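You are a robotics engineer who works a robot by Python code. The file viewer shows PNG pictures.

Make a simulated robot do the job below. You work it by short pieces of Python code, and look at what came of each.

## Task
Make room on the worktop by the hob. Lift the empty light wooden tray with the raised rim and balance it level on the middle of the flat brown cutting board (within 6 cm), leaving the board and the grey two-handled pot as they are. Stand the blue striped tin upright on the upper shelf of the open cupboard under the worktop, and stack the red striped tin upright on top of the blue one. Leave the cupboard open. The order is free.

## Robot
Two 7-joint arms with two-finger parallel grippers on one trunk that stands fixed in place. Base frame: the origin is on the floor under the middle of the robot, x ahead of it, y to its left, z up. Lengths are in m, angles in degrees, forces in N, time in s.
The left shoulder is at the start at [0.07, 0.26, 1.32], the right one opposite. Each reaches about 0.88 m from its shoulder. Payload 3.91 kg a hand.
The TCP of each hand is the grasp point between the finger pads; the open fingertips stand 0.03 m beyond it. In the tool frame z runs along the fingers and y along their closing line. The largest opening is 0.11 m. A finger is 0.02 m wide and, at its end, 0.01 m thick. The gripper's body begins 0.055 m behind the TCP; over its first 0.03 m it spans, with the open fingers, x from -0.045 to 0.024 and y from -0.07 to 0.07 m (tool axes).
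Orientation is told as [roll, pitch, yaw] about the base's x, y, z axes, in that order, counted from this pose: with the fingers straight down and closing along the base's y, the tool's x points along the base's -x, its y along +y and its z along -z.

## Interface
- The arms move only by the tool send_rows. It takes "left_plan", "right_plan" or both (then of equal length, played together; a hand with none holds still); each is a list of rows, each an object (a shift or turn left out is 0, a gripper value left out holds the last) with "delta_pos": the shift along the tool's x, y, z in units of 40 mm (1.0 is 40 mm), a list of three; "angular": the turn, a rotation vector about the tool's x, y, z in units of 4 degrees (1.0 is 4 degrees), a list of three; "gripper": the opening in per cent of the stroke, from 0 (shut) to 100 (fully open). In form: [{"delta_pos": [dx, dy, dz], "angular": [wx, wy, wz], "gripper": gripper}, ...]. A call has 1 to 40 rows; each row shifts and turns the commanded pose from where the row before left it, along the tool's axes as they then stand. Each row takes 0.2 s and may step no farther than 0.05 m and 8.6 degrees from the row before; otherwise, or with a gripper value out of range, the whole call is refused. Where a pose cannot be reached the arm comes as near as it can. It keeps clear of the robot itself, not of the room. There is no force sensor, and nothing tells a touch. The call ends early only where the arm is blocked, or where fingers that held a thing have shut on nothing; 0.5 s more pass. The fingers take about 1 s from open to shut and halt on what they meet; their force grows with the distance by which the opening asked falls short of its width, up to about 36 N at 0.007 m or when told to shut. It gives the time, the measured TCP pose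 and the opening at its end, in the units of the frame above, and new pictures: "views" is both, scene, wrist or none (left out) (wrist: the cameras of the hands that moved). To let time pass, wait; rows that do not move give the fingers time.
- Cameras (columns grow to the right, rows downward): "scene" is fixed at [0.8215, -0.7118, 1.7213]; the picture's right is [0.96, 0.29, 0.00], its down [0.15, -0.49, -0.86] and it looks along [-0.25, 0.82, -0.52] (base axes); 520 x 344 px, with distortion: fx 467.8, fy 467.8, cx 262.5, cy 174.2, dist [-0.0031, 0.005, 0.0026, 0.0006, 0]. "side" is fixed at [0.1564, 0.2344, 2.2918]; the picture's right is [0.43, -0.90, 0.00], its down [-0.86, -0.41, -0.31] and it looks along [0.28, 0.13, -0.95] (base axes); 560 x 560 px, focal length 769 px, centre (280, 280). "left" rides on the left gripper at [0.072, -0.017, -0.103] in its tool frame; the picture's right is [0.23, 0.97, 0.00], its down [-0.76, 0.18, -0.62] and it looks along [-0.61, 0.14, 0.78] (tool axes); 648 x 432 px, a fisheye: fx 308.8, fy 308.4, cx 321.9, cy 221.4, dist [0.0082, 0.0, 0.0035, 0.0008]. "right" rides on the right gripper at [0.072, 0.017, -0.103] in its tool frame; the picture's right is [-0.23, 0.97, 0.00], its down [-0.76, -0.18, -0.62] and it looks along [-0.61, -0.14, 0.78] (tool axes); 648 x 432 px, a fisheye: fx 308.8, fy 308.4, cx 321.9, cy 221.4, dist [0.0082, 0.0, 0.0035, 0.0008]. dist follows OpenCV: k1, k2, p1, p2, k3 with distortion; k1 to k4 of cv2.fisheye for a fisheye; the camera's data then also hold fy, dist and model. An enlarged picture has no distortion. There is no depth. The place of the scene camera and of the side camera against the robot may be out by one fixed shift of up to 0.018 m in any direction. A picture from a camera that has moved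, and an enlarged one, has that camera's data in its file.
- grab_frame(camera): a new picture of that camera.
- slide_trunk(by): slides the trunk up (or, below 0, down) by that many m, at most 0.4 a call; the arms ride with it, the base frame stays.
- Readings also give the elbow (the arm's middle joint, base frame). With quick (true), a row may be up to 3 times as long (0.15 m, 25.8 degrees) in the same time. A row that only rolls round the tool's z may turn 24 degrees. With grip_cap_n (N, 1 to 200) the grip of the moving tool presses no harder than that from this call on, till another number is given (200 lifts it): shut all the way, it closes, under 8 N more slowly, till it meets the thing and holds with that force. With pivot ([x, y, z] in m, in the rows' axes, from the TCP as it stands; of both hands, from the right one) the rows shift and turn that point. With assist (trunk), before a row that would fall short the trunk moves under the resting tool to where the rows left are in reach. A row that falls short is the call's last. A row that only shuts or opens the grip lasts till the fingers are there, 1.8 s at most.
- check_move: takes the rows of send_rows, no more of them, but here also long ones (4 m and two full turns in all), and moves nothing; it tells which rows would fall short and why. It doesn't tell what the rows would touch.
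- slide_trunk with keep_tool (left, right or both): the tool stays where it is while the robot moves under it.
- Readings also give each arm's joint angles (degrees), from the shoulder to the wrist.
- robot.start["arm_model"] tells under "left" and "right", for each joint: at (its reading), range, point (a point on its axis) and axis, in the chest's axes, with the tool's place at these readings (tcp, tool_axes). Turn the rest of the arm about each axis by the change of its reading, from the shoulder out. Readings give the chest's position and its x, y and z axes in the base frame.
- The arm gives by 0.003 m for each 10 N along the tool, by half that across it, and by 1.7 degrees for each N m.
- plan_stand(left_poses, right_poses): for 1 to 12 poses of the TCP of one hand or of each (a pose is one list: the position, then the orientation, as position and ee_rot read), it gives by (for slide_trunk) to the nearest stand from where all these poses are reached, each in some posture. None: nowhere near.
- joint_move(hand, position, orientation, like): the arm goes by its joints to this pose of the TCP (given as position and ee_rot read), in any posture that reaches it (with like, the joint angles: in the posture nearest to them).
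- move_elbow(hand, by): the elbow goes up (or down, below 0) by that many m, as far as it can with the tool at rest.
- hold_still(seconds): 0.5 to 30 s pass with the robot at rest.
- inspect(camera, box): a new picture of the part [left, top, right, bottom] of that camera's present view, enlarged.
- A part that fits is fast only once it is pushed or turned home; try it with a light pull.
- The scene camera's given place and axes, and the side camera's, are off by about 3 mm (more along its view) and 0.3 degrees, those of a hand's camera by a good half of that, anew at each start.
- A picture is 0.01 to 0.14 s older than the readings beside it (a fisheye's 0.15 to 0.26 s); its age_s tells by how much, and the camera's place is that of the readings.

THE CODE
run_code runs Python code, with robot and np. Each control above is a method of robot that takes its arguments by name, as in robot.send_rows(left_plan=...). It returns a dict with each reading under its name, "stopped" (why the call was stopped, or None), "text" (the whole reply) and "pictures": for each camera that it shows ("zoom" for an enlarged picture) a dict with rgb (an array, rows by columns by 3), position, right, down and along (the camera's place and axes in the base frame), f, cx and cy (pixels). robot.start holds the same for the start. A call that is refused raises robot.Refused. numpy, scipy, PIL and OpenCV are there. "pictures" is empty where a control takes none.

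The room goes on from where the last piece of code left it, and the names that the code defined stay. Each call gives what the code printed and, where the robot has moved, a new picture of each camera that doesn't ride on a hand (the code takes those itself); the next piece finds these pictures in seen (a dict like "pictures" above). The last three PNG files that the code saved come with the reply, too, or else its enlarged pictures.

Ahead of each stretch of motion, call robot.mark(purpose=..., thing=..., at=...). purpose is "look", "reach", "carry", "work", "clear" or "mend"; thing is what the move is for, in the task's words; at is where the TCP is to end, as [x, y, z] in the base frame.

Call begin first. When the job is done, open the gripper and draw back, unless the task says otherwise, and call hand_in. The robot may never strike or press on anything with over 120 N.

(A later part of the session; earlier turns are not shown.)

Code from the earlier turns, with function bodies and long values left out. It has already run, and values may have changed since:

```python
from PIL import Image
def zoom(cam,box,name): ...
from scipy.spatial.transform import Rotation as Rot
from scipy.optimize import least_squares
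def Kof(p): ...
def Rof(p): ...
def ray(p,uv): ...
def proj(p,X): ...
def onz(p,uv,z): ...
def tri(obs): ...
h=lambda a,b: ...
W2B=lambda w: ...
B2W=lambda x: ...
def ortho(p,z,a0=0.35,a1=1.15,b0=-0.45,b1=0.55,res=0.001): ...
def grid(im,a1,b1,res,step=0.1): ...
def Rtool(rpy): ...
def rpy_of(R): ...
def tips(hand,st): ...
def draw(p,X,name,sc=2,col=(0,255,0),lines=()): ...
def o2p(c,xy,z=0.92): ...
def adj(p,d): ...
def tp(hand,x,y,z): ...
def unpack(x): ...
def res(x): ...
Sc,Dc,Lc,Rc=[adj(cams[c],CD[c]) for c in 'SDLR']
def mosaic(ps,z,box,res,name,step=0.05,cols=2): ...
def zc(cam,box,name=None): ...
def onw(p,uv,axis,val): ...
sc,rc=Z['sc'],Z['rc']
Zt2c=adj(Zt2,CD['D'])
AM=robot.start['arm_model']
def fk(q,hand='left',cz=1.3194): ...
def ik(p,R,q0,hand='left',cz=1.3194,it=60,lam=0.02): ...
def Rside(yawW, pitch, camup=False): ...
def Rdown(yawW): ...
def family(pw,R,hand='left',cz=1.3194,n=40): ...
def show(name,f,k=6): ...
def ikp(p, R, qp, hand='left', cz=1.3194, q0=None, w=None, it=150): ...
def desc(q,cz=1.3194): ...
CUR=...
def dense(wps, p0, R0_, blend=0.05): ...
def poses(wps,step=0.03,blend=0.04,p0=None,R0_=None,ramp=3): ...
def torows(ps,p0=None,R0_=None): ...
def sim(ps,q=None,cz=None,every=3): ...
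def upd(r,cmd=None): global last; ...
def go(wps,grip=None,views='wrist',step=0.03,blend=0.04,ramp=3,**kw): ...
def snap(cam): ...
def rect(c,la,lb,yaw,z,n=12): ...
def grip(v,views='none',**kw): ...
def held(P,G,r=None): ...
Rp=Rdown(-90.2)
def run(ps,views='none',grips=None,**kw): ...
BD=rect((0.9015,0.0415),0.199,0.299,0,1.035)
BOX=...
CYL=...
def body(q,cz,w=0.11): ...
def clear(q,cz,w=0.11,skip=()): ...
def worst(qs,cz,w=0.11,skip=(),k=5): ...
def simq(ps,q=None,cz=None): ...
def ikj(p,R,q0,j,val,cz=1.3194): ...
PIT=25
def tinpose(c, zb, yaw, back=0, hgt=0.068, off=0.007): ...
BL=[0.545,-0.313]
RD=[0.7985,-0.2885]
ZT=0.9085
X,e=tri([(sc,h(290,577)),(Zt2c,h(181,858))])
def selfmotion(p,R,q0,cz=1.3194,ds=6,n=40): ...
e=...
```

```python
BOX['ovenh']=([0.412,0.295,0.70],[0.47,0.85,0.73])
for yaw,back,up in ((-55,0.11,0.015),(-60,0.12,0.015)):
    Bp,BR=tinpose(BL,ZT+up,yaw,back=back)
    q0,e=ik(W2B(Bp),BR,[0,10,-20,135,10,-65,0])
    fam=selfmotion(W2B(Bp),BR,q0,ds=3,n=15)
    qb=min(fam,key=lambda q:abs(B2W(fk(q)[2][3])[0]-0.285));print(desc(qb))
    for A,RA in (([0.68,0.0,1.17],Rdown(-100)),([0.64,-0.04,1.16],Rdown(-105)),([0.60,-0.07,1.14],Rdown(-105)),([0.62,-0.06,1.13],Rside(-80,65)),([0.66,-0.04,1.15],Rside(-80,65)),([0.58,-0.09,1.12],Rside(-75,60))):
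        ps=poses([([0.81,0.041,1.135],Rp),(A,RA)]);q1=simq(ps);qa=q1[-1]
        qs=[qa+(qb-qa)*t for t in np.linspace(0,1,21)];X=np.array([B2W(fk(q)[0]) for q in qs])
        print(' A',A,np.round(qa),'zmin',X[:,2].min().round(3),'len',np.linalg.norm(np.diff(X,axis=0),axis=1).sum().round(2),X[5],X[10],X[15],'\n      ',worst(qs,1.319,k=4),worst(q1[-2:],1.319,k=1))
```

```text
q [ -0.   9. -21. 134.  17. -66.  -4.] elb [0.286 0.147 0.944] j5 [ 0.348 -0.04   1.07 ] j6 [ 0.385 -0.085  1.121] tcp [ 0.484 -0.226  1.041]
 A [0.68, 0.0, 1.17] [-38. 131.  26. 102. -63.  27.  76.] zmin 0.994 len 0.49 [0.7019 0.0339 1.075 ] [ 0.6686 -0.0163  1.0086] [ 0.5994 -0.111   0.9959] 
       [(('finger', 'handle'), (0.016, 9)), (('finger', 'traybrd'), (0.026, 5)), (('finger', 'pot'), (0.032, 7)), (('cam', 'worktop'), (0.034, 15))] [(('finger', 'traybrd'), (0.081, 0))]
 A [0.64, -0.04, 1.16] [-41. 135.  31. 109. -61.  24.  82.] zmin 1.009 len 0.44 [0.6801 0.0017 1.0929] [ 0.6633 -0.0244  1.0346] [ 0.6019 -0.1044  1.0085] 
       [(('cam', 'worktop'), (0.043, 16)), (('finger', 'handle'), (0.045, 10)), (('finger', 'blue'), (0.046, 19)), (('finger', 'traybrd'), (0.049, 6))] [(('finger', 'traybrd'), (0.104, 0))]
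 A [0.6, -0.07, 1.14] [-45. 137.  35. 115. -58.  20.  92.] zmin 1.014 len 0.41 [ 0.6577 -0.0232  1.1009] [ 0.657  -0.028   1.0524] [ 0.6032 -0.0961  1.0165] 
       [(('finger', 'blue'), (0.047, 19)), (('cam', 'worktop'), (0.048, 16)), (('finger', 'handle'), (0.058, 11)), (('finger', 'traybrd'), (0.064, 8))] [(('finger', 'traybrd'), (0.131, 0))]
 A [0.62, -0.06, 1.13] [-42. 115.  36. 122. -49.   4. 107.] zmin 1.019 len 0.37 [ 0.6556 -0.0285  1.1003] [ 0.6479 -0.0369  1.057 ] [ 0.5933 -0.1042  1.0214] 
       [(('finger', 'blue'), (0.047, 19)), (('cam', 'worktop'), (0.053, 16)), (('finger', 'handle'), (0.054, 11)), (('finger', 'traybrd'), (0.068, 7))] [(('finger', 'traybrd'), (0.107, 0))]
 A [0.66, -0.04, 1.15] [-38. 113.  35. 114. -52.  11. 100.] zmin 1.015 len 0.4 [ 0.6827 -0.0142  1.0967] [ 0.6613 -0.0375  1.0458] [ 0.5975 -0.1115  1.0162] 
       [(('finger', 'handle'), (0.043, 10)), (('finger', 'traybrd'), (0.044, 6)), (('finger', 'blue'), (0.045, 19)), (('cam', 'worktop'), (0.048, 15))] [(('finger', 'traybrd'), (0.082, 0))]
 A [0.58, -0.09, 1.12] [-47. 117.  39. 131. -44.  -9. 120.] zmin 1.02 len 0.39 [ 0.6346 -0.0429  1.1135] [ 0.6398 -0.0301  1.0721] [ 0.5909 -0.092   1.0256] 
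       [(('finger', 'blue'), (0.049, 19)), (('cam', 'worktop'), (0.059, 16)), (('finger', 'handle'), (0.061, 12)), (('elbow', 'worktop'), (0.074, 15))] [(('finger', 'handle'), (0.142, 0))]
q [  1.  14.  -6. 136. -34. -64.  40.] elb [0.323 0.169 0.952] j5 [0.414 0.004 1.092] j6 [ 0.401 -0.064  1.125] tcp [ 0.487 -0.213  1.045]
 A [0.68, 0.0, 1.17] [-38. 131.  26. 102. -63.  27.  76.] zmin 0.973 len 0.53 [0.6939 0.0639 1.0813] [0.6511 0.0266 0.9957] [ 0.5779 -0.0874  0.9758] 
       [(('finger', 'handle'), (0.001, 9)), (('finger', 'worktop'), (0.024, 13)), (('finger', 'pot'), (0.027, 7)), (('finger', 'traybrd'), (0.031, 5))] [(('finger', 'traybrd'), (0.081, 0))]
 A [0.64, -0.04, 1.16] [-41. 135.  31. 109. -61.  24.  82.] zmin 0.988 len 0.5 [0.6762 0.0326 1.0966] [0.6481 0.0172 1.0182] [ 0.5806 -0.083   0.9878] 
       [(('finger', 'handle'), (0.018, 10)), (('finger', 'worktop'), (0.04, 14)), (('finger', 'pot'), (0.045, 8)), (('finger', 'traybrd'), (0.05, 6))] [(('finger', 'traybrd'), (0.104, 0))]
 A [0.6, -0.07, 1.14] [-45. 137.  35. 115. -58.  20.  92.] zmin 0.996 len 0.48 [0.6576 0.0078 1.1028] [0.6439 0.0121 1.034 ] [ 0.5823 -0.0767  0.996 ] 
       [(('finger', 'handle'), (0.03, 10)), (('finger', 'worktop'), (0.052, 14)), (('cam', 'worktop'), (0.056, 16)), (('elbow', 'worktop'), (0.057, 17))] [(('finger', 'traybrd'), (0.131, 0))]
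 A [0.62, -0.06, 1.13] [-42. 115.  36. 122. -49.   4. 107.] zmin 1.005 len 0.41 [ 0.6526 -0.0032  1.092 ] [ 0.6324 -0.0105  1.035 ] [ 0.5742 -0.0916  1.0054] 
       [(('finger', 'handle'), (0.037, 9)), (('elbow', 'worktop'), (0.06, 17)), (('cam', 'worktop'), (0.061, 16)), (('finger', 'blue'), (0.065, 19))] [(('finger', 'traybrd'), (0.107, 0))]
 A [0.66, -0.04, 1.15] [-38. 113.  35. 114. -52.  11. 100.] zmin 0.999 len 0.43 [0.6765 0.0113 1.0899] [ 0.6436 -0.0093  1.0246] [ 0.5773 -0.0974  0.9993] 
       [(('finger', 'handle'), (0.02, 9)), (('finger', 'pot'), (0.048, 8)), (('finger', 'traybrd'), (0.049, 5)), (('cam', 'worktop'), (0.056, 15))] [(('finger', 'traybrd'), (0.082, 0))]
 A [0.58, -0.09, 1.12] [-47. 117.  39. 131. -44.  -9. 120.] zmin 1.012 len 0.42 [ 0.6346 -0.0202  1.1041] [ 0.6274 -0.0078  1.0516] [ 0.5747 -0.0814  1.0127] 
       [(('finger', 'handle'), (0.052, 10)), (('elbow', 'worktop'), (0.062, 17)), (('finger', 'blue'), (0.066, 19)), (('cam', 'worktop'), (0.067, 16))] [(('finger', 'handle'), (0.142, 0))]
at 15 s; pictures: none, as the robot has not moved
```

```python
PIT=20
def tinpose(c,zb,yaw,back=0,hgt=0.068,off=0.005):
    R=Rside(yaw,PIT);return (np.array([c[0],c[1],zb+hgt])-B2W(R[:,2])*(off+back)),R
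resu=[]
for yaw,back,up in ((-52,0.11,0.03),):
    Bp,BR=tinpose(BL,ZT+up,yaw,back=back)
    q0,e=ik(W2B(Bp),BR,[0,10,-20,135,10,-65,0])
    fam=selfmotion(W2B(Bp),BR,q0,ds=3,n=15)
    qb=min(fam,key=lambda q:abs(B2W(fk(q)[2][3])[0]-0.25));print(desc(qb))
    for A in ([0.70,0.01,1.17],[0.66,-0.01,1.16],[0.64,-0.04,1.15]):
      for yA,pA in ((-80,65),(-70,50),(-90,50),(-90,35),(-65,35)):
        RA=Rside(yA,pA)
        ps=poses([([0.81,0.041,1.135],Rp),(A,RA)],blend=0.03);q1=simq(ps);qa=q1[-1]
        qs=[qa+(qb-qa)*t for t in np.linspace(0,1,21)];X=np.array([B2W(fk(q)[0]) for q in qs])
        print(' A',A,yA,pA,np.round(qa),'zmin',X[:,2].min().round(3),'len',np.linalg.norm(np.diff(X,axis=0),axis=1).sum().round(2),X[5].round(2),X[10].round(2),[(k[0][:3]+'-'+k[1],v[0]) for k,v in worst(qs,1.319,k=3)])
```

```text
q [ -3.   3. -23. 134.  29. -58. -18.] elb [0.246 0.133 0.94 ] j5 [ 0.316 -0.052  1.066] j6 [ 0.368 -0.087  1.111] tcp [ 0.478 -0.228  1.046]
 A [0.7, 0.01, 1.17] -80 65 [-29. 108.  30. 106. -58.  18.  88.] zmin 1.018 len 0.43 [ 0.7  -0.    1.08] [ 0.66 -0.06  1.03] [('fin-traybrd', 0.028), ('cam-worktop', 0.035), ('fin-blue', 0.039)]
 A [0.7, 0.01, 1.17] -70 50 [-23.  93.  32. 113. -57.   5.  93.] zmin 1.034 len 0.39 [ 0.69 -0.02  1.1 ] [ 0.65 -0.08  1.05] [('fin-blue', 0.037), ('fin-traybrd', 0.042), ('cam-worktop', 0.049)]
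 A [0.7, 0.01, 1.17] -90 50 [-26.  97.  30. 104. -54.  23.  72.] zmin 1.024 len 0.42 [ 0.7  -0.01  1.08] [ 0.66 -0.07  1.04] [('fin-traybrd', 0.034), ('cam-worktop', 0.035), ('fin-blue', 0.036)]
 A [0.7, 0.01, 1.17] -90 35 [-26.  86.  33. 103. -49.  26.  67.] zmin 1.028 len 0.41 [ 0.7  -0.02  1.09] [ 0.66 -0.08  1.04] [('fin-blue', 0.034), ('cam-worktop', 0.035), ('fin-traybrd', 0.038)]
 A [0.7, 0.01, 1.17] -65 35 [-21.  77.  37. 119. -55.  -4.  89.] zmin 1.04 len 0.38 [ 0.68 -0.03  1.11] [ 0.65 -0.08  1.07] [('fin-blue', 0.038), ('fin-traybrd', 0.054), ('cam-worktop', 0.058)]
 A [0.66, -0.01, 1.16] -80 65 [-31. 108.  31. 115. -57.  12.  96.] zmin 1.03 len 0.37 [ 0.66 -0.02  1.09] [ 0.64 -0.07  1.05] [('fin-blue', 0.042), ('cam-worktop', 0.046), ('fin-traybrd', 0.063)]
 A [0.66, -0.01, 1.16] -70 50 [-25.  93.  33. 122. -55.  -1. 101.] zmin 1.039 len 0.34 [ 0.65 -0.04  1.11] [ 0.63 -0.08  1.07] [('fin-blue', 0.041), ('cam-worktop', 0.058), ('elb-worktop', 0.07)]
 A [0.66, -0.01, 1.16] -90 50 [-27.  96.  31. 113. -52.  17.  79.] zmin 1.035 len 0.36 [ 0.66 -0.03  1.1 ] [ 0.64 -0.08  1.06] [('fin-blue', 0.039), ('cam-worktop', 0.047), ('fin-traybrd', 0.069)]
 A [0.66, -0.01, 1.16] -90 35 [-26.  83.  34. 113. -48.  19.  72.] zmin 1.037 len 0.35 [ 0.66 -0.04  1.1 ] [ 0.64 -0.08  1.06] [('fin-blue', 0.037), ('cam-worktop', 0.048), ('fin-traybrd', 0.072)]
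 A [0.66, -0.01, 1.16] -65 35 [-23.  77.  36. 127. -52. -10.  95.] zmin 1.043 len 0.33 [ 0.65 -0.04  1.12] [ 0.62 -0.09  1.08] [('fin-blue', 0.042), ('cam-worktop', 0.065), ('elb-worktop', 0.073)]
 A [0.64, -0.04, 1.15] -80 65 [-37. 112.  34. 119. -53.   9. 103.] zmin 1.027 len 0.35 [ 0.66 -0.03  1.1 ] [ 0.64 -0.05  1.06] [('fin-blue', 0.045), ('cam-worktop', 0.046), ('fin-traybrd', 0.071)]
 A [0.64, -0.04, 1.15] -70 50 [-33.  99.  34. 126. -47.  -6. 107.] zmin 1.033 len 0.33 [ 0.65 -0.04  1.11] [ 0.63 -0.06  1.07] [('fin-blue', 0.045), ('cam-worktop', 0.055), ('elb-worktop', 0.078)]
 A [0.64, -0.04, 1.15] -90 50 [-34. 100.  33. 117. -45.  13.  85.] zmin 1.03 len 0.34 [ 0.66 -0.04  1.1 ] [ 0.64 -0.06  1.06] [('fin-blue', 0.043), ('cam-worktop', 0.046), ('fin-traybrd', 0.076)]
 A [0.64, -0.04, 1.15] -90 35 [-34.  88.  33. 118. -36.  14.  77.] zmin 1.031 len 0.34 [ 0.65 -0.04  1.11] [ 0.64 -0.06  1.06] [('fin-blue', 0.042), ('cam-worktop', 0.045), ('fin-traybrd', 0.079)]
 A [0.64, -0.04, 1.15] -65 35 [-32.  86.  32. 131. -39. -17.  99.] zmin 1.034 len 0.32 [ 0.64 -0.04  1.11] [ 0.62 -0.06  1.07] [('fin-blue', 0.046), ('cam-worktop', 0.06), ('elb-worktop', 0.081)]
at 15 s; pictures: none, as the robot has not moved
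```

```python
A=[0.66,-0.02,1.16];RA=Rside(-70,50)
robot.mark(purpose='clear',thing='light wooden tray',at=W2B(A).tolist())
ps=[(CUR['p'],CUR['R'])]+poses([([0.81,0.041,1.14],Rp),(A,RA)],blend=0.025,step=0.035)
r=run(ps,grips={0:32,5:100})
p=zc('scene',[260,85,390,195]);draw(p,[],'m2',lines=[BD,rect((0.9015,0.0415),0.19,0.283,0,1.07)])
q0,e=ik(W2B(Bp),BR,[0,10,-20,135,10,-65,0])
fam=selfmotion(W2B(Bp),BR,q0,ds=3,n=15)
qb=min(fam,key=lambda q:abs(B2W(fk(q)[2][3])[0]-0.26));print(desc(qb))
qs=[CUR['q']+(qb-CUR['q'])*t for t in np.linspace(0,1,21)];print(worst(qs,CUR['cz']))
```

```text
stopped None t 18.8 tcpW [ 0.6608 -0.0204  1.1603] err mm [ 0.8 -0.4  0.3] rot err [-0.11  0.29 -0.06] w 0.1099 cz 1.3197
   q [-28.  96.  33. 122. -53.  -1. 102.] elb [0.533 0.365 1.355] j5 [0.603 0.142 1.366] j6 [0.619 0.095 1.306] tcp [ 0.66  -0.019  1.16 ] | right [ 0.3025 -0.2417  1.3426]
q [ -2.   5. -26. 134.  33. -58. -18.] elb [0.262 0.138 0.941] j5 [ 0.316 -0.052  1.066] j6 [ 0.368 -0.087  1.111] tcp [ 0.478 -0.228  1.046]
[(('finger', 'blue'), (0.041, 18)), (('cam', 'worktop'), (0.059, 15)), (('elbow', 'worktop'), (0.07, 13)), (('finger', 'traybrd'), (0.074, 5)), (('elbow', 'oven'), (0.087, 15))]
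at 19 s; pictures: scene, side, m2.png
```

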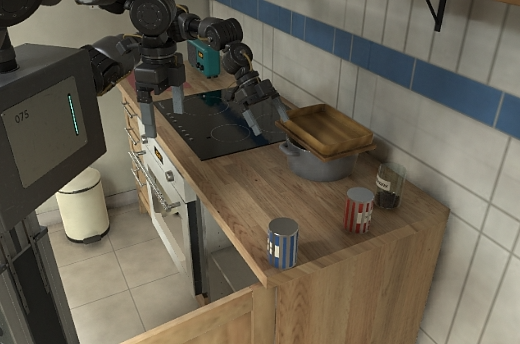

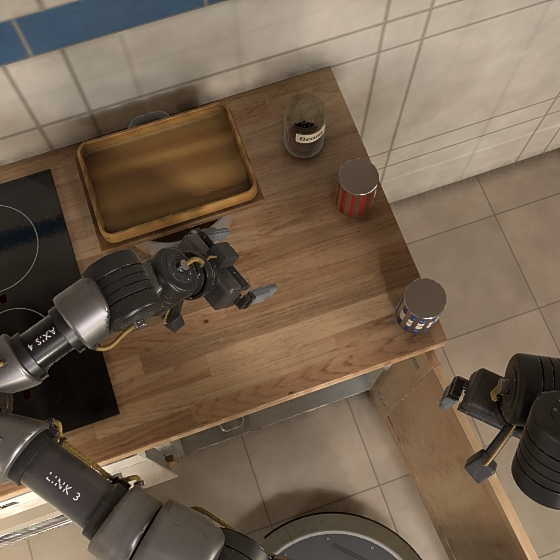

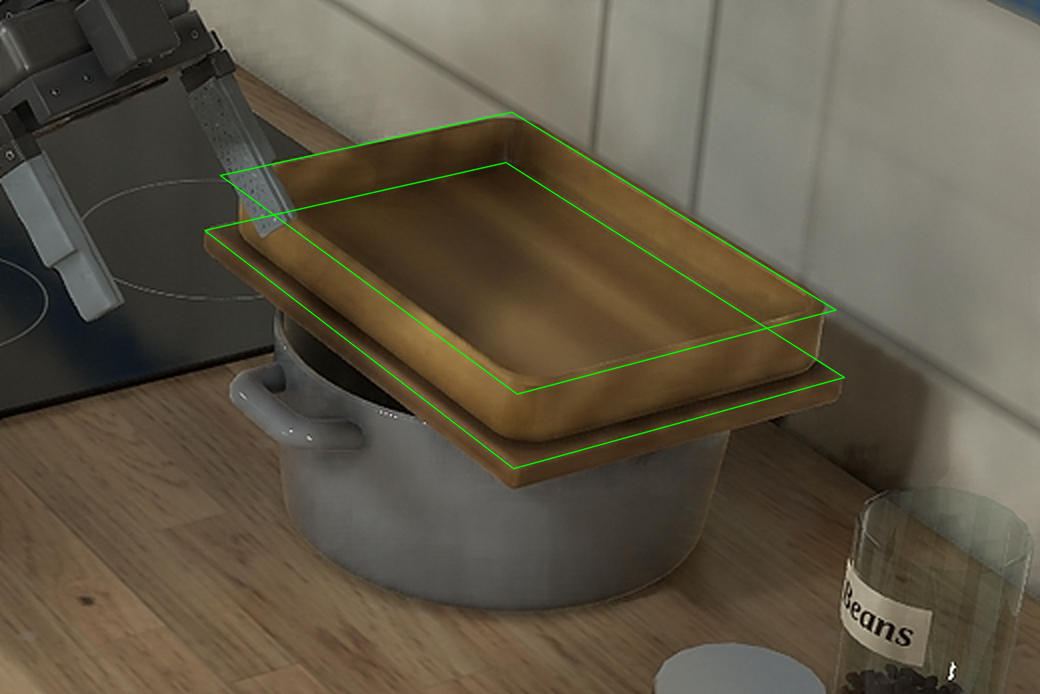

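```python
YB=-52
Bp,BR=tinpose(BL,ZT+0.03,YB,back=0.115)
qb,e=ik(W2B(Bp),BR,qb);print(desc(qb))
robot.mark(purpose='reach',thing='blue striped tin',at=W2B(tinpose(BL,ZT,YB)[0]).tolist())
r=robot.joint_move(hand='left',position=W2B(Bp).tolist(),orientation=rpy_of(BR).tolist(),like=qb.tolist())
upd(r,(W2B(Bp),BR));print(r['text'])
def circ(c,z,rad=0.037): 
    t=np.linspace(0,2*np.pi,49);return W2B(np.c_[c[0]+rad*np.cos(t),c[1]+rad*np.sin(t),np.full(49,z)])
def drawf(p,X,name,**k):
    draw(p,X,name,**k);Image.open(name+'.png').rotate(180).save(name+'.png')
p4=snap('left');drawf(p4,[],'m1',lines=[circ(BL,ZT),circ(BL,1.017),circ(RD,ZT),circ(RD,1.017)])
```

```text
q [ -2.   5. -26. 135.  34. -58. -19.] elb [0.256 0.138 0.94 ] j5 [ 0.312 -0.05   1.068] j6 [ 0.366 -0.083  1.113] tcp [ 0.476 -0.224  1.048]
stopped None t 23.3 tcpW [ 0.476  -0.2239  1.0485] err mm [0.4 0.3 1. ] rot err [ 0.38 -0.01  0.16] w 0.1099 cz 1.3194
   q [  78.   33. -113.  135.  -52.  -98.  158.] elb [0.593 0.037 1.242] j5 [ 0.409 -0.094  1.176] j6 [ 0.366 -0.085  1.113] tcp [ 0.476 -0.225  1.048] | right [ 0.3024 -0.2419  1.3425]
time: 23.3
left_position: [0.4949, 0.1783, 1.0485]
left_ee_rot: [0.7, -69.7, -7.5]
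left_gripper_width: 0.1099
left_joint angles: [78.5, 33.4, -112.6, 134.9, -52.3, -97.6, 157.7]
left_elbow: [0.3943, 0.4464, 1.241]
right_position: [0.3849, 0.0428, 1.3425]
right_ee_rot: [0.0, -0.1, 0.0]
right_gripper_width: 0.11
right_joint angles: [144.2, -3.9, -102.1, 97.3, -63.7, 51.3, -162.3]
right_elbow: [0.2965, -0.2036, 1.6226]
trunk travel left (down, up): [-0.83, 0.11]
chest position: [0.0007, 0.0005, 1.3194]
chest axes: [[1.0, 0.0, -0.0001], [0.0, 1.0, -0.0002], [0.0001, 0.0002, 1.0]]
at 23 s; pictures: scene, side, m1.png
```

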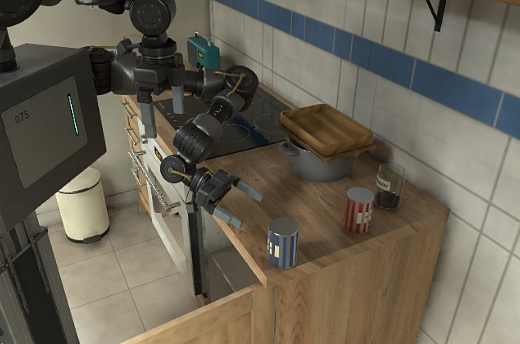

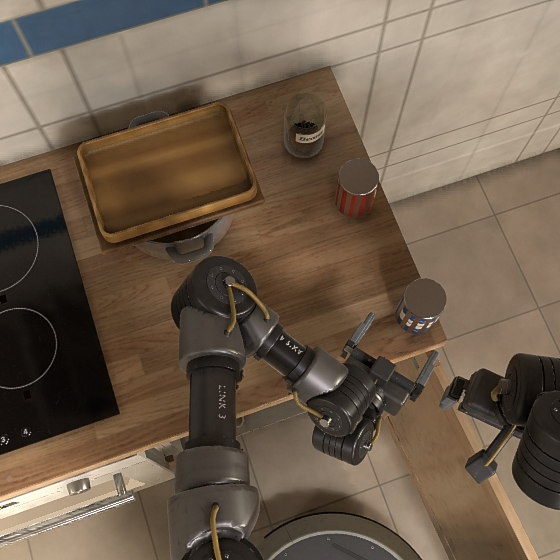

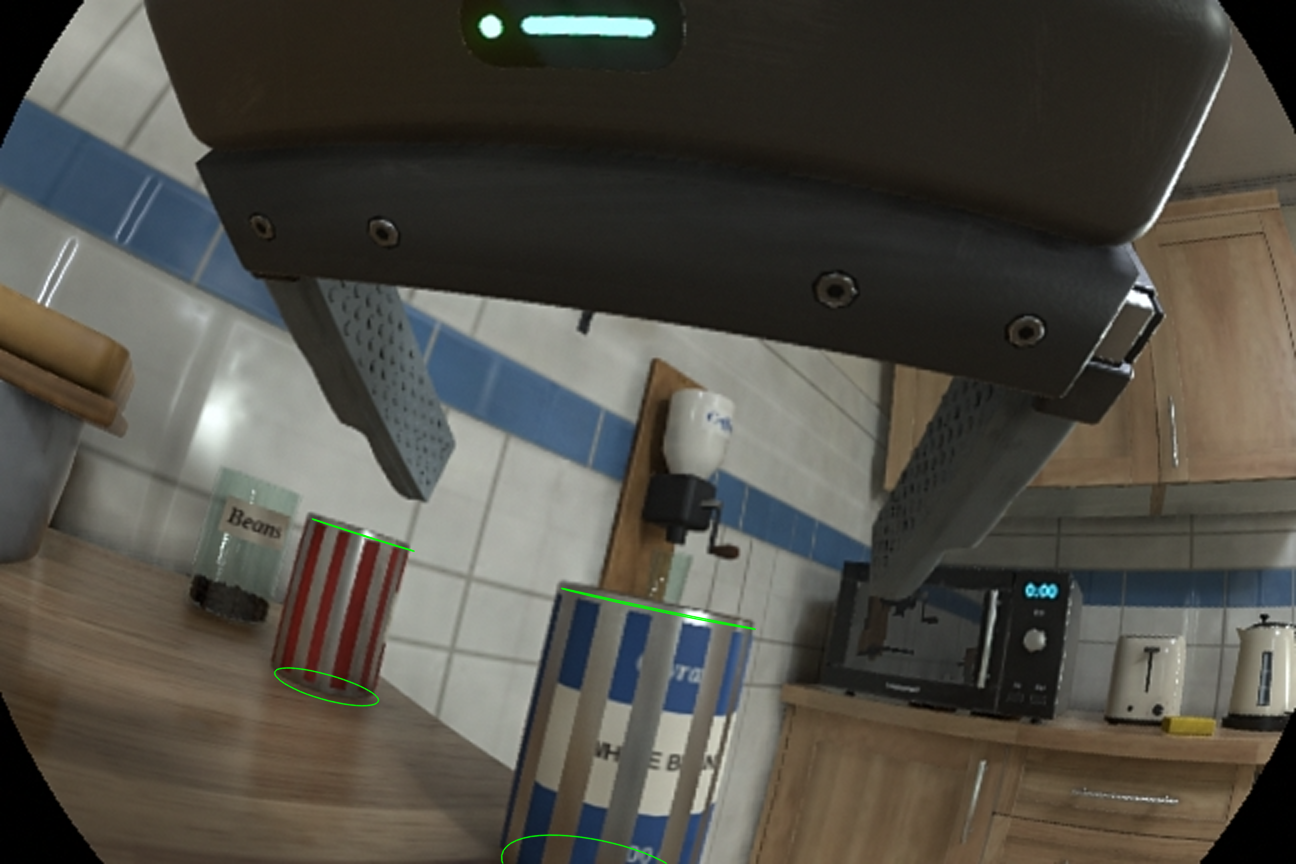

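```python
def trace(name,p,R,q,cz=1.3194,w=0.11,skip=('blue',),ev=3):
    fam=selfmotion(p,R,q,cz=cz,ds=8,n=60);print(name,len(fam))
    for qq in fam[::ev]+[fam[-1]]: print('   ',desc(qq,cz)[:92],[(k[0][:3]+'-'+k[1],v[0]) for k,v in worst([qq],cz,w,skip,k=8) if k[0] in('elbow','fore','upper','wrist')][:1])
q,e=ik(CUR['p'],CUR['R'],CUR['q'])
trace('here',CUR['p'],CUR['R'],q)
ps=poses([tinpose(BL,ZT,YB),tinpose(BL,ZT+0.02,YB)],blend=0.003);q1=simq(ps)[-1];print(desc(q1))
trace('lifted',*ps[-1],q1)
ps=poses([tinpose(BL,ZT,YB),tinpose(BL,ZT+0.02,YB),tinpose([0.405,-0.22],ZT+0.02,-62),tinpose([0.405,-0.15],0.80,-58)],blend=0.003);q2=simq(ps)[-1];print(desc(q2))
trace('out',*ps[-1],q2)
```

```text
here 14
    q [  97.   20. -144.  135.  -25.  -98.  162.] elb [ 0.568 -0.045  1.338] j5 [ 0.407 -0.097   [('wri-rhand', 0.1)]
    q [  89.   28. -129.  135.  -39.  -98.  160.] elb [ 0.588 -0.     1.292] j5 [ 0.408 -0.095   [('wri-rhand', 0.102)]
    q [  79.   33. -113.  135.  -53.  -98.  159.] elb [0.593 0.036 1.242] j5 [ 0.409 -0.093  1.1 [('wri-rhand', 0.103)]
    q [ 67.  36. -96. 135. -66. -97. 158.] elb [0.584 0.063 1.192] j5 [ 0.409 -0.092  1.176] j6  [('wri-rhand', 0.104)]
    q [ 56.  36. -80. 135. -78. -97. 157.] elb [0.566 0.081 1.143] j5 [ 0.41  -0.091  1.176] j6  [('wri-rhand', 0.105)]
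    q [ 52.  35. -74. 135. -83. -97. 156.] elb [0.557 0.085 1.127] j5 [ 0.41  -0.09   1.176] j6  [('wri-rhand', 0.105)]
  sim err 0.1752136218464186
q [ 104.    1. -147.  115.  -10.  -79.  172.] elb [ 0.491 -0.137  1.388] j5 [ 0.391 -0.211  1.19 ] j6 [ 0.361 -0.221  1.118] tcp [ 0.448 -0.381  1.066]
lifted 1
    q [ 104.    1. -147.  115.  -10.  -79.  172.] elb [ 0.491 -0.137  1.388] j5 [ 0.391 -0.211   [('for-rhand', 0.014)]
    q [ 104.    1. -147.  115.  -10.  -79.  172.] elb [ 0.491 -0.137  1.388] j5 [ 0.391 -0.211   [('for-rhand', 0.014)]
  sim err 0.1729626205150438
q [  67.    8. -147.  117.  -46. -115.  172.] elb [ 0.499 -0.076  1.147] j5 [ 0.315 -0.077  1.001] j6 [ 0.289 -0.028  0.947] tcp [ 0.386 -0.177  0.88 ]
out 1
    q [  67.    8. -147.  117.  -46. -115.  172.] elb [ 0.499 -0.076  1.147] j5 [ 0.315 -0.077   [('wri-worktop', 0.112)]
    q [  67.    8. -147.  117.  -46. -115.  172.] elb [ 0.499 -0.076  1.147] j5 [ 0.315 -0.077   [('wri-worktop', 0.112)]
at 23 s; pictures: none, as the robot has not moved
```

```python
for xf in (0.09,0.11,0.13,0.15):
    o_=[]
    for uv in [(3,228),(148,152),(176,279),(30,378),(176,103),(213,305)]:
        o,d=ray(Sc,h(*uv));o_.append((o+d*(xf-o[0])/d[0])[1:].round(3))
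    print(xf,*o_)
for yaw in (-40,-30,-20,-10):
    wp=[tinpose(BL,ZT+0.012,(YB+yaw)/2,back=0.06),tinpose(BL,ZT,yaw),tinpose(BL,ZT+0.03,yaw)]
    ps=poses(wp,blend=0.003,step=0.015);qs=simq(ps);print('yaw',yaw,desc(qs[-1]),robot.check_move(left_plan=torows(ps))['text'])
    trace('lifted',*ps[-1],qs[-1],ev=4)
```

```text
0.09 [-0.067  1.346] [0.16  1.346] [0.161 1.178] [-0.091  1.186] [0.227 1.385] [0.223 1.108]
0.11 [-0.085  1.356] [0.136 1.356] [0.137 1.193] [-0.108  1.2  ] [0.201 1.394] [0.197 1.124]
0.13 [-0.103  1.366] [0.112 1.366] [0.113 1.208] [-0.125  1.215] [0.175 1.403] [0.172 1.141]
0.15 [-0.121  1.377] [0.087 1.377] [0.089 1.222] [-0.142  1.23 ] [0.149 1.413] [0.146 1.158]
yaw -40 q [  80.   23. -114.  109.  -52.  -87.  165.] elb [ 0.568 -0.03   1.244] j5 [ 0.434 -0.195  1.145] j6 [ 0.405 -0.195  1.073] tcp [ 0.541 -0.31   1.008] every row is in reach
lifted 19
    q [  85.   18. -146.  108.   55.  -88.   89.] elb [ 0.561 -0.051  1.263] j5 [ 0.452 -0.134   [('wri-worktop', 0.097)]
    q [  86.   21. -140.  110.   30.  -87.  108.] elb [ 0.57  -0.036  1.271] j5 [ 0.455 -0.141   [('wri-worktop', 0.097)]
    q [  86.   23. -132.  111.    5.  -87.  125.] elb [ 0.575 -0.026  1.271] j5 [ 0.454 -0.154   [('wri-worktop', 0.097)]
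    q [  84.   24. -124.  110.  -20.  -87.  143.] elb [ 0.575 -0.023  1.263] j5 [ 0.448 -0.171   [('wri-worktop', 0.097)]
    q [  81.   23. -116.  109.  -45.  -87.  161.] elb [ 0.57  -0.028  1.248] j5 [ 0.438 -0.19    [('wri-worktop', 0.097)]
    q [  79.   22. -112.  108.  -58.  -88.  170.] elb [ 0.566 -0.033  1.24 ] j5 [ 0.431 -0.2     [('wri-worktop', 0.097)]
yaw -30 q [ 65.  25. -94. 106. -40. -97. 141.] elb [0.557 0.002 1.17 ] j5 [ 0.436 -0.194  1.126] j6 [ 0.386 -0.221  1.073] tcp [ 0.541 -0.311  1.008] every row is in reach
lifted 25
    q [  83.   12. -146.  104.   67. -100.   81.] elb [ 0.54  -0.08   1.249] j5 [ 0.432 -0.16    [('wri-worktop', 0.102)]
    q [  81.   19. -134.  106.   42.  -97.   95.] elb [ 0.558 -0.047  1.24 ] j5 [ 0.435 -0.161   [('wri-worktop', 0.102)]
    q [  77.   23. -123.  108.   16.  -96.  109.] elb [ 0.567 -0.022  1.225] j5 [ 0.437 -0.167   [('wri-worktop', 0.102)]
    q [  73.   25. -110.  108.   -9.  -96.  123.] elb [ 0.567 -0.006  1.204] j5 [ 0.438 -0.177   [('wri-worktop', 0.102)]
    q [ 67.  26. -98. 107. -34. -97. 137.] elb [0.56  0.001 1.177] j5 [ 0.437 -0.19   1.123] j6  [('wri-worktop', 0.102)]
    q [ 61.  24. -85. 105. -59. -99. 151.] elb [0.544 0.    1.146] j5 [ 0.434 -0.206  1.132] j6  [('wri-worktop', 0.102)]
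    q [  53.   20.  -71.  102.  -83. -103.  163.] elb [ 0.518 -0.006  1.11 ] j5 [ 0.433 -0.223   [('wri-worktop', 0.102)]
    q [  53.   20.  -71.  102.  -83. -103.  163.] elb [ 0.518 -0.006  1.11 ] j5 [ 0.433 -0.223   [('wri-worktop', 0.102)]
yaw -20 q [  60.   23.  -88.  103.  -29. -105.  129.] elb [ 0.538 -0.005  1.14 ] j5 [ 0.426 -0.208  1.11 ] j6 [ 0.373 -0.25   1.073] tcp [ 0.541 -0.311  1.008] every row is in reach
lifted 27
    q [  83.    6. -147.   97.   77. -112.   77.] elb [ 0.515 -0.11   1.245] j5 [ 0.418 -0.192   [('elb-rhand', 0.09)]
    q [  79.   14. -133.  101.   52. -108.   88.] elb [ 0.539 -0.072  1.226] j5 [ 0.418 -0.188   [('wri-worktop', 0.105)]
    q [  74.   19. -120.  103.   27. -105.  101.] elb [ 0.551 -0.04   1.204] j5 [ 0.42  -0.19    [('wri-worktop', 0.105)]
    q [  68.   22. -106.  104.    2. -104.  113.] elb [ 0.552 -0.018  1.178] j5 [ 0.423 -0.195   [('wri-worktop', 0.105)]
    q [  62.   23.  -92.  103.  -23. -105.  126.] elb [ 0.542 -0.006  1.148] j5 [ 0.425 -0.205   [('wri-worktop', 0.105)]
    q [  55.   21.  -78.  101.  -48. -107.  138.] elb [ 0.523 -0.004  1.115] j5 [ 0.428 -0.218   [('wri-worktop', 0.105)]
    q [  48.   16.  -63.   98.  -72. -111.  150.] elb [ 0.492 -0.01   1.081] j5 [ 0.43  -0.232   [('elb-worktop', 0.092)]
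    q [  44.   13.  -55.   96.  -84. -115.  154.] elb [ 0.472 -0.016  1.064] j5 [ 0.432 -0.239   [('elb-worktop', 0.076)]
yaw -10 q [  58.   19.  -85.   98.  -22. -113.  124.] elb [ 0.52  -0.021  1.124] j5 [ 0.416 -0.23   1.101] j6 [ 0.365 -0.281  1.073] tcp [ 0.54  -0.312  1.008] every row is in reach
lifted 15
    q [  75.   13. -125.   96.   46. -115.   90.] elb [ 0.528 -0.076  1.205] j5 [ 0.407 -0.217   [('wri-worktop', 0.108)]
    q [  69.   17. -111.   98.   21. -113.  102.] elb [ 0.535 -0.048  1.178] j5 [ 0.409 -0.218   [('wri-worktop', 0.108)]
    q [  63.   19.  -96.   98.   -4. -112.  115.] elb [ 0.531 -0.029  1.148] j5 [ 0.413 -0.223   [('wri-worktop', 0.108)]
    q [  56.   18.  -81.   97.  -28. -113.  127.] elb [ 0.515 -0.02   1.116] j5 [ 0.417 -0.233   [('wri-worktop', 0.108)]
    q [  52.   17.  -74.   96.  -41. -114.  133.] elb [ 0.503 -0.02   1.1  ] j5 [ 0.419 -0.238   [('wri-worktop', 0.108)]
at 23 s; pictures: scene, side
```

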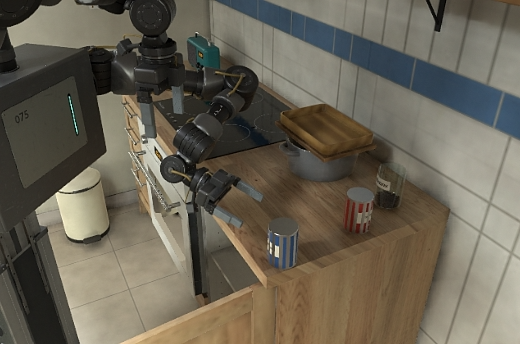

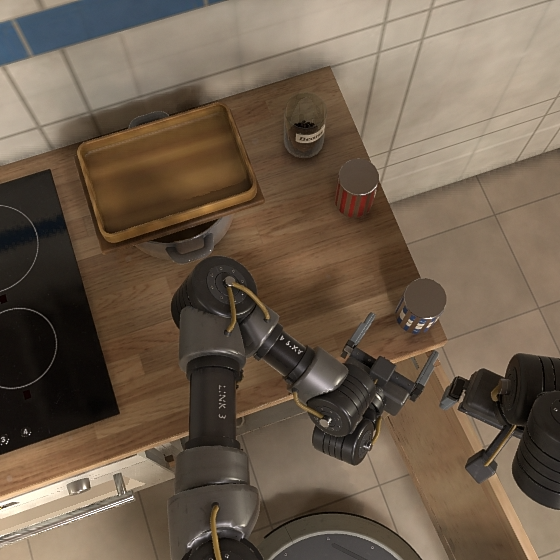

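```python
def ikl(p,R,q0,cz=1.3194,it=60,lam=0.02):
    # least-change IK that freezes joints at their ends
    q=np.array(q0,float);rg=np.array(AM['left']['range'])
    for _ in range(it):
        x,Rx,ps,ax=fk(q,'left',cz);e=np.r_[p-x,Rot.from_matrix(R@Rx.T).as_rotvec()*0.3]
        if np.linalg.norm(e)<1e-5:break
        J=np.r_[np.cross(ax,x-ps).T,ax.T*0.3]
        for _k in range(3):
            d=J.T@np.linalg.solve(J@J.T+lam**2*np.eye(6),e)
            blk=((q<=rg[:,0]+1e-6)&(d<0))|((q>=rg[:,1]-1e-6)&(d>0))
            if not blk.any():break
            J[:,blk]=0
        d*=min(1,0.2/max(1e-9,np.abs(d).max()));q=np.clip(q+np.degrees(d),rg[:,0],rg[:,1])
    return q,np.linalg.norm(e)
def simq(ps,q=None,cz=None):
    q=CUR['q'] if q is None else q;cz=CUR['cz'] if cz is None else cz;o=[];em=0
    for p,R in ps:
        q,e=ikl(p,R,q,cz=cz);o.append(q);em=max(em,e)
    if em>1e-3: print('  sim err',round(em,4))
    return o
def lower(p,R,q,cz=1.3194,ds=5):
    rg=np.array(AM['left']['range']);out=[q];rates=[];prev=None
    for _ in range(120):
        x,Rx,ps,ax=fk(q,'left',cz);J=np.r_[np.cross(ax,x-ps).T,ax.T*0.3];v=np.linalg.svd(J)[2][-1]
        dz=(np.cross(ax[:3],ps[3]-ps[:3])[:,2]@v[:3]);v=-v*np.sign(dz)
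        if prev is not None and v@prev<0:break
        prev=v;qn=q+ds*v
        if np.any(qn<rg[:,0]) or np.any(qn>rg[:,1]):break
        q,e=ikl(p,R,qn,cz=cz);out.append(q);rates.append(abs(dz))
    return out,rates
for PIT in (20,25,30):
  for yaw in (-42,-48,-54):
    wp=[tinpose(BL,ZT+0.012,(YB+yaw)/2,back=0.06),tinpose(BL,ZT,yaw)]
    ps=poses(wp,blend=0.003,step=0.015);qs=simq(ps);print('pit',PIT,'yaw',yaw,np.round(qs[-1]),robot.check_move(left_plan=torows(ps))['text'][:60])
    for up in (0,0.025):
        P_,R_=tinpose(BL,ZT+up,yaw);q1=ikl(W2B(P_),R_,qs[-1])[0]
        o,rt=lower(W2B(P_),R_,q1);print('     up',up,len(o),desc(o[-1])[:75],'min rate',np.round(min(rt[:-6]),3) if len(rt)>7 else None)
```

```text
pit 20 yaw -42 [  86.   16. -132.  106.  -41.  -84.  172.] every row is in reach
     up 0 1 q [  86.   16. -132.  106.  -41.  -84.  172.] elb [ 0.551 -0.069  1.274] j5 min rate None
     up 0.025 2 q [  85.   20. -124.  109.  -48.  -85.  171.] elb [ 0.563 -0.049  1.271] j5 min rate None
  sim err 0.0079
pit 20 yaw -48 [  93.    9. -147.  108.  -27.  -81.  172.] left hand would fall short: row 9 (row 9: joint 3, 7 at its 
     up 0 1 q [  93.    9. -147.  108.  -27.  -81.  172.] elb [ 0.533 -0.1    1.315] j5 min rate None
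     up 0.025 1 q [  97.   11. -147.  111.  -27.  -81.  172.] elb [ 0.537 -0.094  1.338] j5 min rate None
  sim err 0.0326
pit 20 yaw -54 [  94.    8. -147.  110.  -29.  -81.  172.] left hand would fall short: row 5, 6, 7, 8, 9, 11 (row 5: jo
     up 0 1 q [  94.    8. -147.  110.  -29.  -81.  172.] elb [ 0.529 -0.105  1.323] j5 min rate None
     up 0.025 1 q [  98.    9. -147.  113.  -29.  -80.  172.] elb [ 0.532 -0.1    1.346] j5 min rate None
pit 25 yaw -42 [  86.   18. -127.  107.  -46.  -79.  171.] every row is in reach
     up 0 63 q [  9.  -5. -22. 107.  37. -48. -19.] elb [0.263 0.041 0.953] j5 [ 0.349 - min rate 0.02
     up 0.025 64 q [ 11.  -5. -24. 110.  43. -52. -23.] elb [0.274 0.032 0.956] j5 [ 0.348 - min rate 0.014
  sim err 0.0036
pit 25 yaw -48 [  96.   10. -147.  109.  -27.  -75.  172.] every row is in reach
     up 0 55 q [  8.  -3. -18. 109.  22. -51. -11.] elb [0.27  0.058 0.949] j5 [ 0.372 - min rate 0.032
     up 0.025 59 q [  9.  -5. -17. 112.  24. -55. -16.] elb [0.268 0.045 0.952] j5 [ 0.37  - min rate 0.042
  sim err 0.0283
pit 25 yaw -54 [  97.    9. -147.  110.  -29.  -74.  172.] left hand would fall short: row 6, 7, 8, 9, 11 (row 6: joint
     up 0 44 q [  7.  -3. -10. 110.   3. -52.  -3.] elb [0.271 0.065 0.948] j5 [ 0.398 - min rate 0.035
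     up 0.025 45 q [  8.  -3. -11. 113.   4. -56.  -4.] elb [0.277 0.058 0.95 ] j5 [ 0.399 - min rate 0.045
pit 30 yaw -42 [  76.   28. -111.  108.  -31.  -77.  139.] every row is in reach
     up 0 49 q [ 12.  -4. -24. 107.  44. -55. -22.] elb [0.28  0.032 0.957] j5 [ 0.353 - min rate 0.048
     up 0.025 51 q [ 14.  -6. -25. 110.  50. -58. -30.] elb [0.281 0.014 0.962] j5 [ 0.35  - min rate 0.035
pit 30 yaw -48 [  94.   17. -140.  109.  -23.  -69.  159.] every row is in reach
     up 0 51 q [ 10.  -2. -19. 109.  26. -58. -13.] elb [0.282 0.049 0.953] j5 [ 0.375 - min rate 0.062
     up 0.025 52 q [ 12.  -5. -19. 112.  31. -62. -20.] elb [0.28  0.032 0.957] j5 [ 0.372 - min rate 0.057
pit 30 yaw -54 [  95.   20. -147.  110.    4.  -65.  134.] every row is in reach
     up 0 46 q [  9.  -2. -11. 110.   4. -59.  -3.] elb [0.282 0.057 0.951] j5 [ 0.403 - min rate 0.062
     up 0.025 46 q [ 10.  -3. -11. 113.   6. -64.  -5.] elb [0.285 0.046 0.954] j5 [ 0.403 - min rate 0.061
at 23 s; pictures: scene, side
```

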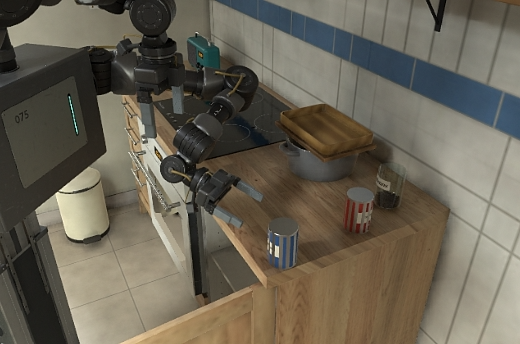

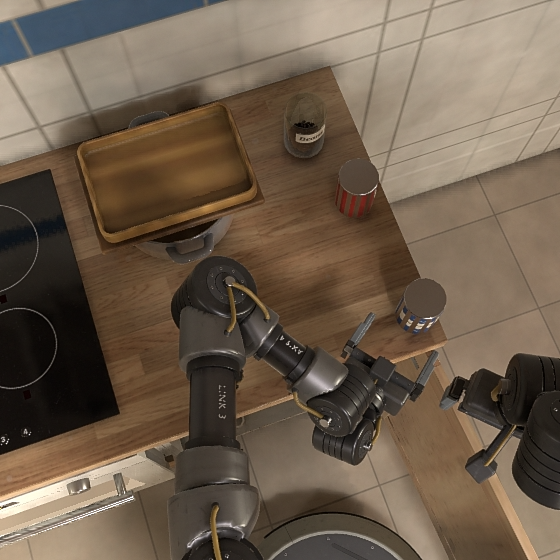

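```python
PIT=30;YB=-45;ZT=0.909
def tinpose(c,zb,yaw,back=0,hgt=0.068,off=None):
    off=(0.008 if PIT>=28 else 0.005) if off is None else off
    R=Rside(yaw,PIT);return (np.array([c[0],c[1],zb+hgt])-B2W(R[:,2])*(off+back)),R
ps=poses([tinpose(BL,ZT+0.003,-47,back=0.05),tinpose(BL,ZT,YB)],blend=0.02,step=0.022)
qs=simq(ps)
for q in qs: print(desc(q))
print(worst(qs,CUR['cz']))
robot.mark(purpose='reach',thing='blue striped tin',at=ps[-1][0].tolist())
r=run(ps)
p5=snap('left');drawf(p5,[],'m1',lines=[circ(BL,ZT),circ(BL,0.95),circ(BL,1.018)])
p=zc('scene',[200,160,330,280]);draw(p,[],'m2')
p=zc('side',[330,250,470,390]);draw(p,[],'m3')
```

```text
q [  79.   33. -113.  134.  -53.  -96.  158.] elb [0.592 0.035 1.243] j5 [ 0.411 -0.098  1.176] j6 [ 0.368 -0.089  1.112] tcp [ 0.478 -0.228  1.045]
q [  79.   33. -112.  132.  -52.  -93.  158.] elb [0.592 0.033 1.243] j5 [ 0.416 -0.106  1.175] j6 [ 0.373 -0.1    1.111] tcp [ 0.484 -0.236  1.039]
q [  78.   33. -110.  128.  -50.  -89.  156.] elb [0.591 0.031 1.242] j5 [ 0.423 -0.118  1.173] j6 [ 0.38  -0.117  1.109] tcp [ 0.492 -0.249  1.029]
q [  77.   32. -107.  124.  -49.  -85.  152.] elb [0.589 0.031 1.235] j5 [ 0.433 -0.131  1.17 ] j6 [ 0.39  -0.137  1.106] tcp [ 0.502 -0.263  1.019]
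q [  77.   31. -107.  120.  -48.  -81.  152.] elb [0.587 0.023 1.235] j5 [ 0.441 -0.147  1.166] j6 [ 0.399 -0.155  1.102] tcp [ 0.512 -0.277  1.008]
q [  82.   28. -116.  116.  -43.  -77.  155.] elb [ 0.583 -0.002  1.26 ] j5 [ 0.446 -0.163  1.16 ] j6 [ 0.409 -0.171  1.092] tcp [ 0.523 -0.289  0.997]
q [  85.   25. -122.  112.  -38.  -75.  155.] elb [ 0.579 -0.018  1.274] j5 [ 0.45  -0.171  1.153] j6 [ 0.416 -0.181  1.084] tcp [ 0.531 -0.299  0.989]
q [  86.   24. -124.  110.  -35.  -74.  155.] elb [ 0.576 -0.026  1.279] j5 [ 0.454 -0.177  1.148] j6 [ 0.421 -0.188  1.079] tcp [ 0.537 -0.305  0.984]
q [  87.   23. -126.  109.  -33.  -73.  155.] elb [ 0.574 -0.029  1.281] j5 [ 0.456 -0.179  1.146] j6 [ 0.424 -0.192  1.076] tcp [ 0.54  -0.308  0.981]
[(('palm', 'blue'), (0.011, 8)), (('finger', 'blue'), (0.014, 6)), (('wrist', 'blue'), (0.042, 8)), (('finger', 'worktop'), (0.051, 8)), (('cam', 'worktop'), (0.056, 8))]
stopped None t 25.9 tcpW [ 0.5394 -0.3083  0.9813] err mm [-0.7 -0.2  0.3] rot err [ 0.18 -0.04  0.06] w 0.1099 cz 1.3189
   q [  83.   27. -120.  109.  -27.  -74.  143.] elb [ 0.581 -0.006  1.258] j5 [ 0.463 -0.169  1.138] j6 [ 0.424 -0.192  1.076] tcp [ 0.54  -0.308  0.981] | right [ 0.3024 -0.2423  1.3426]
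at 26 s; pictures: scene, side, m1.png, m2.png, m3.png
```

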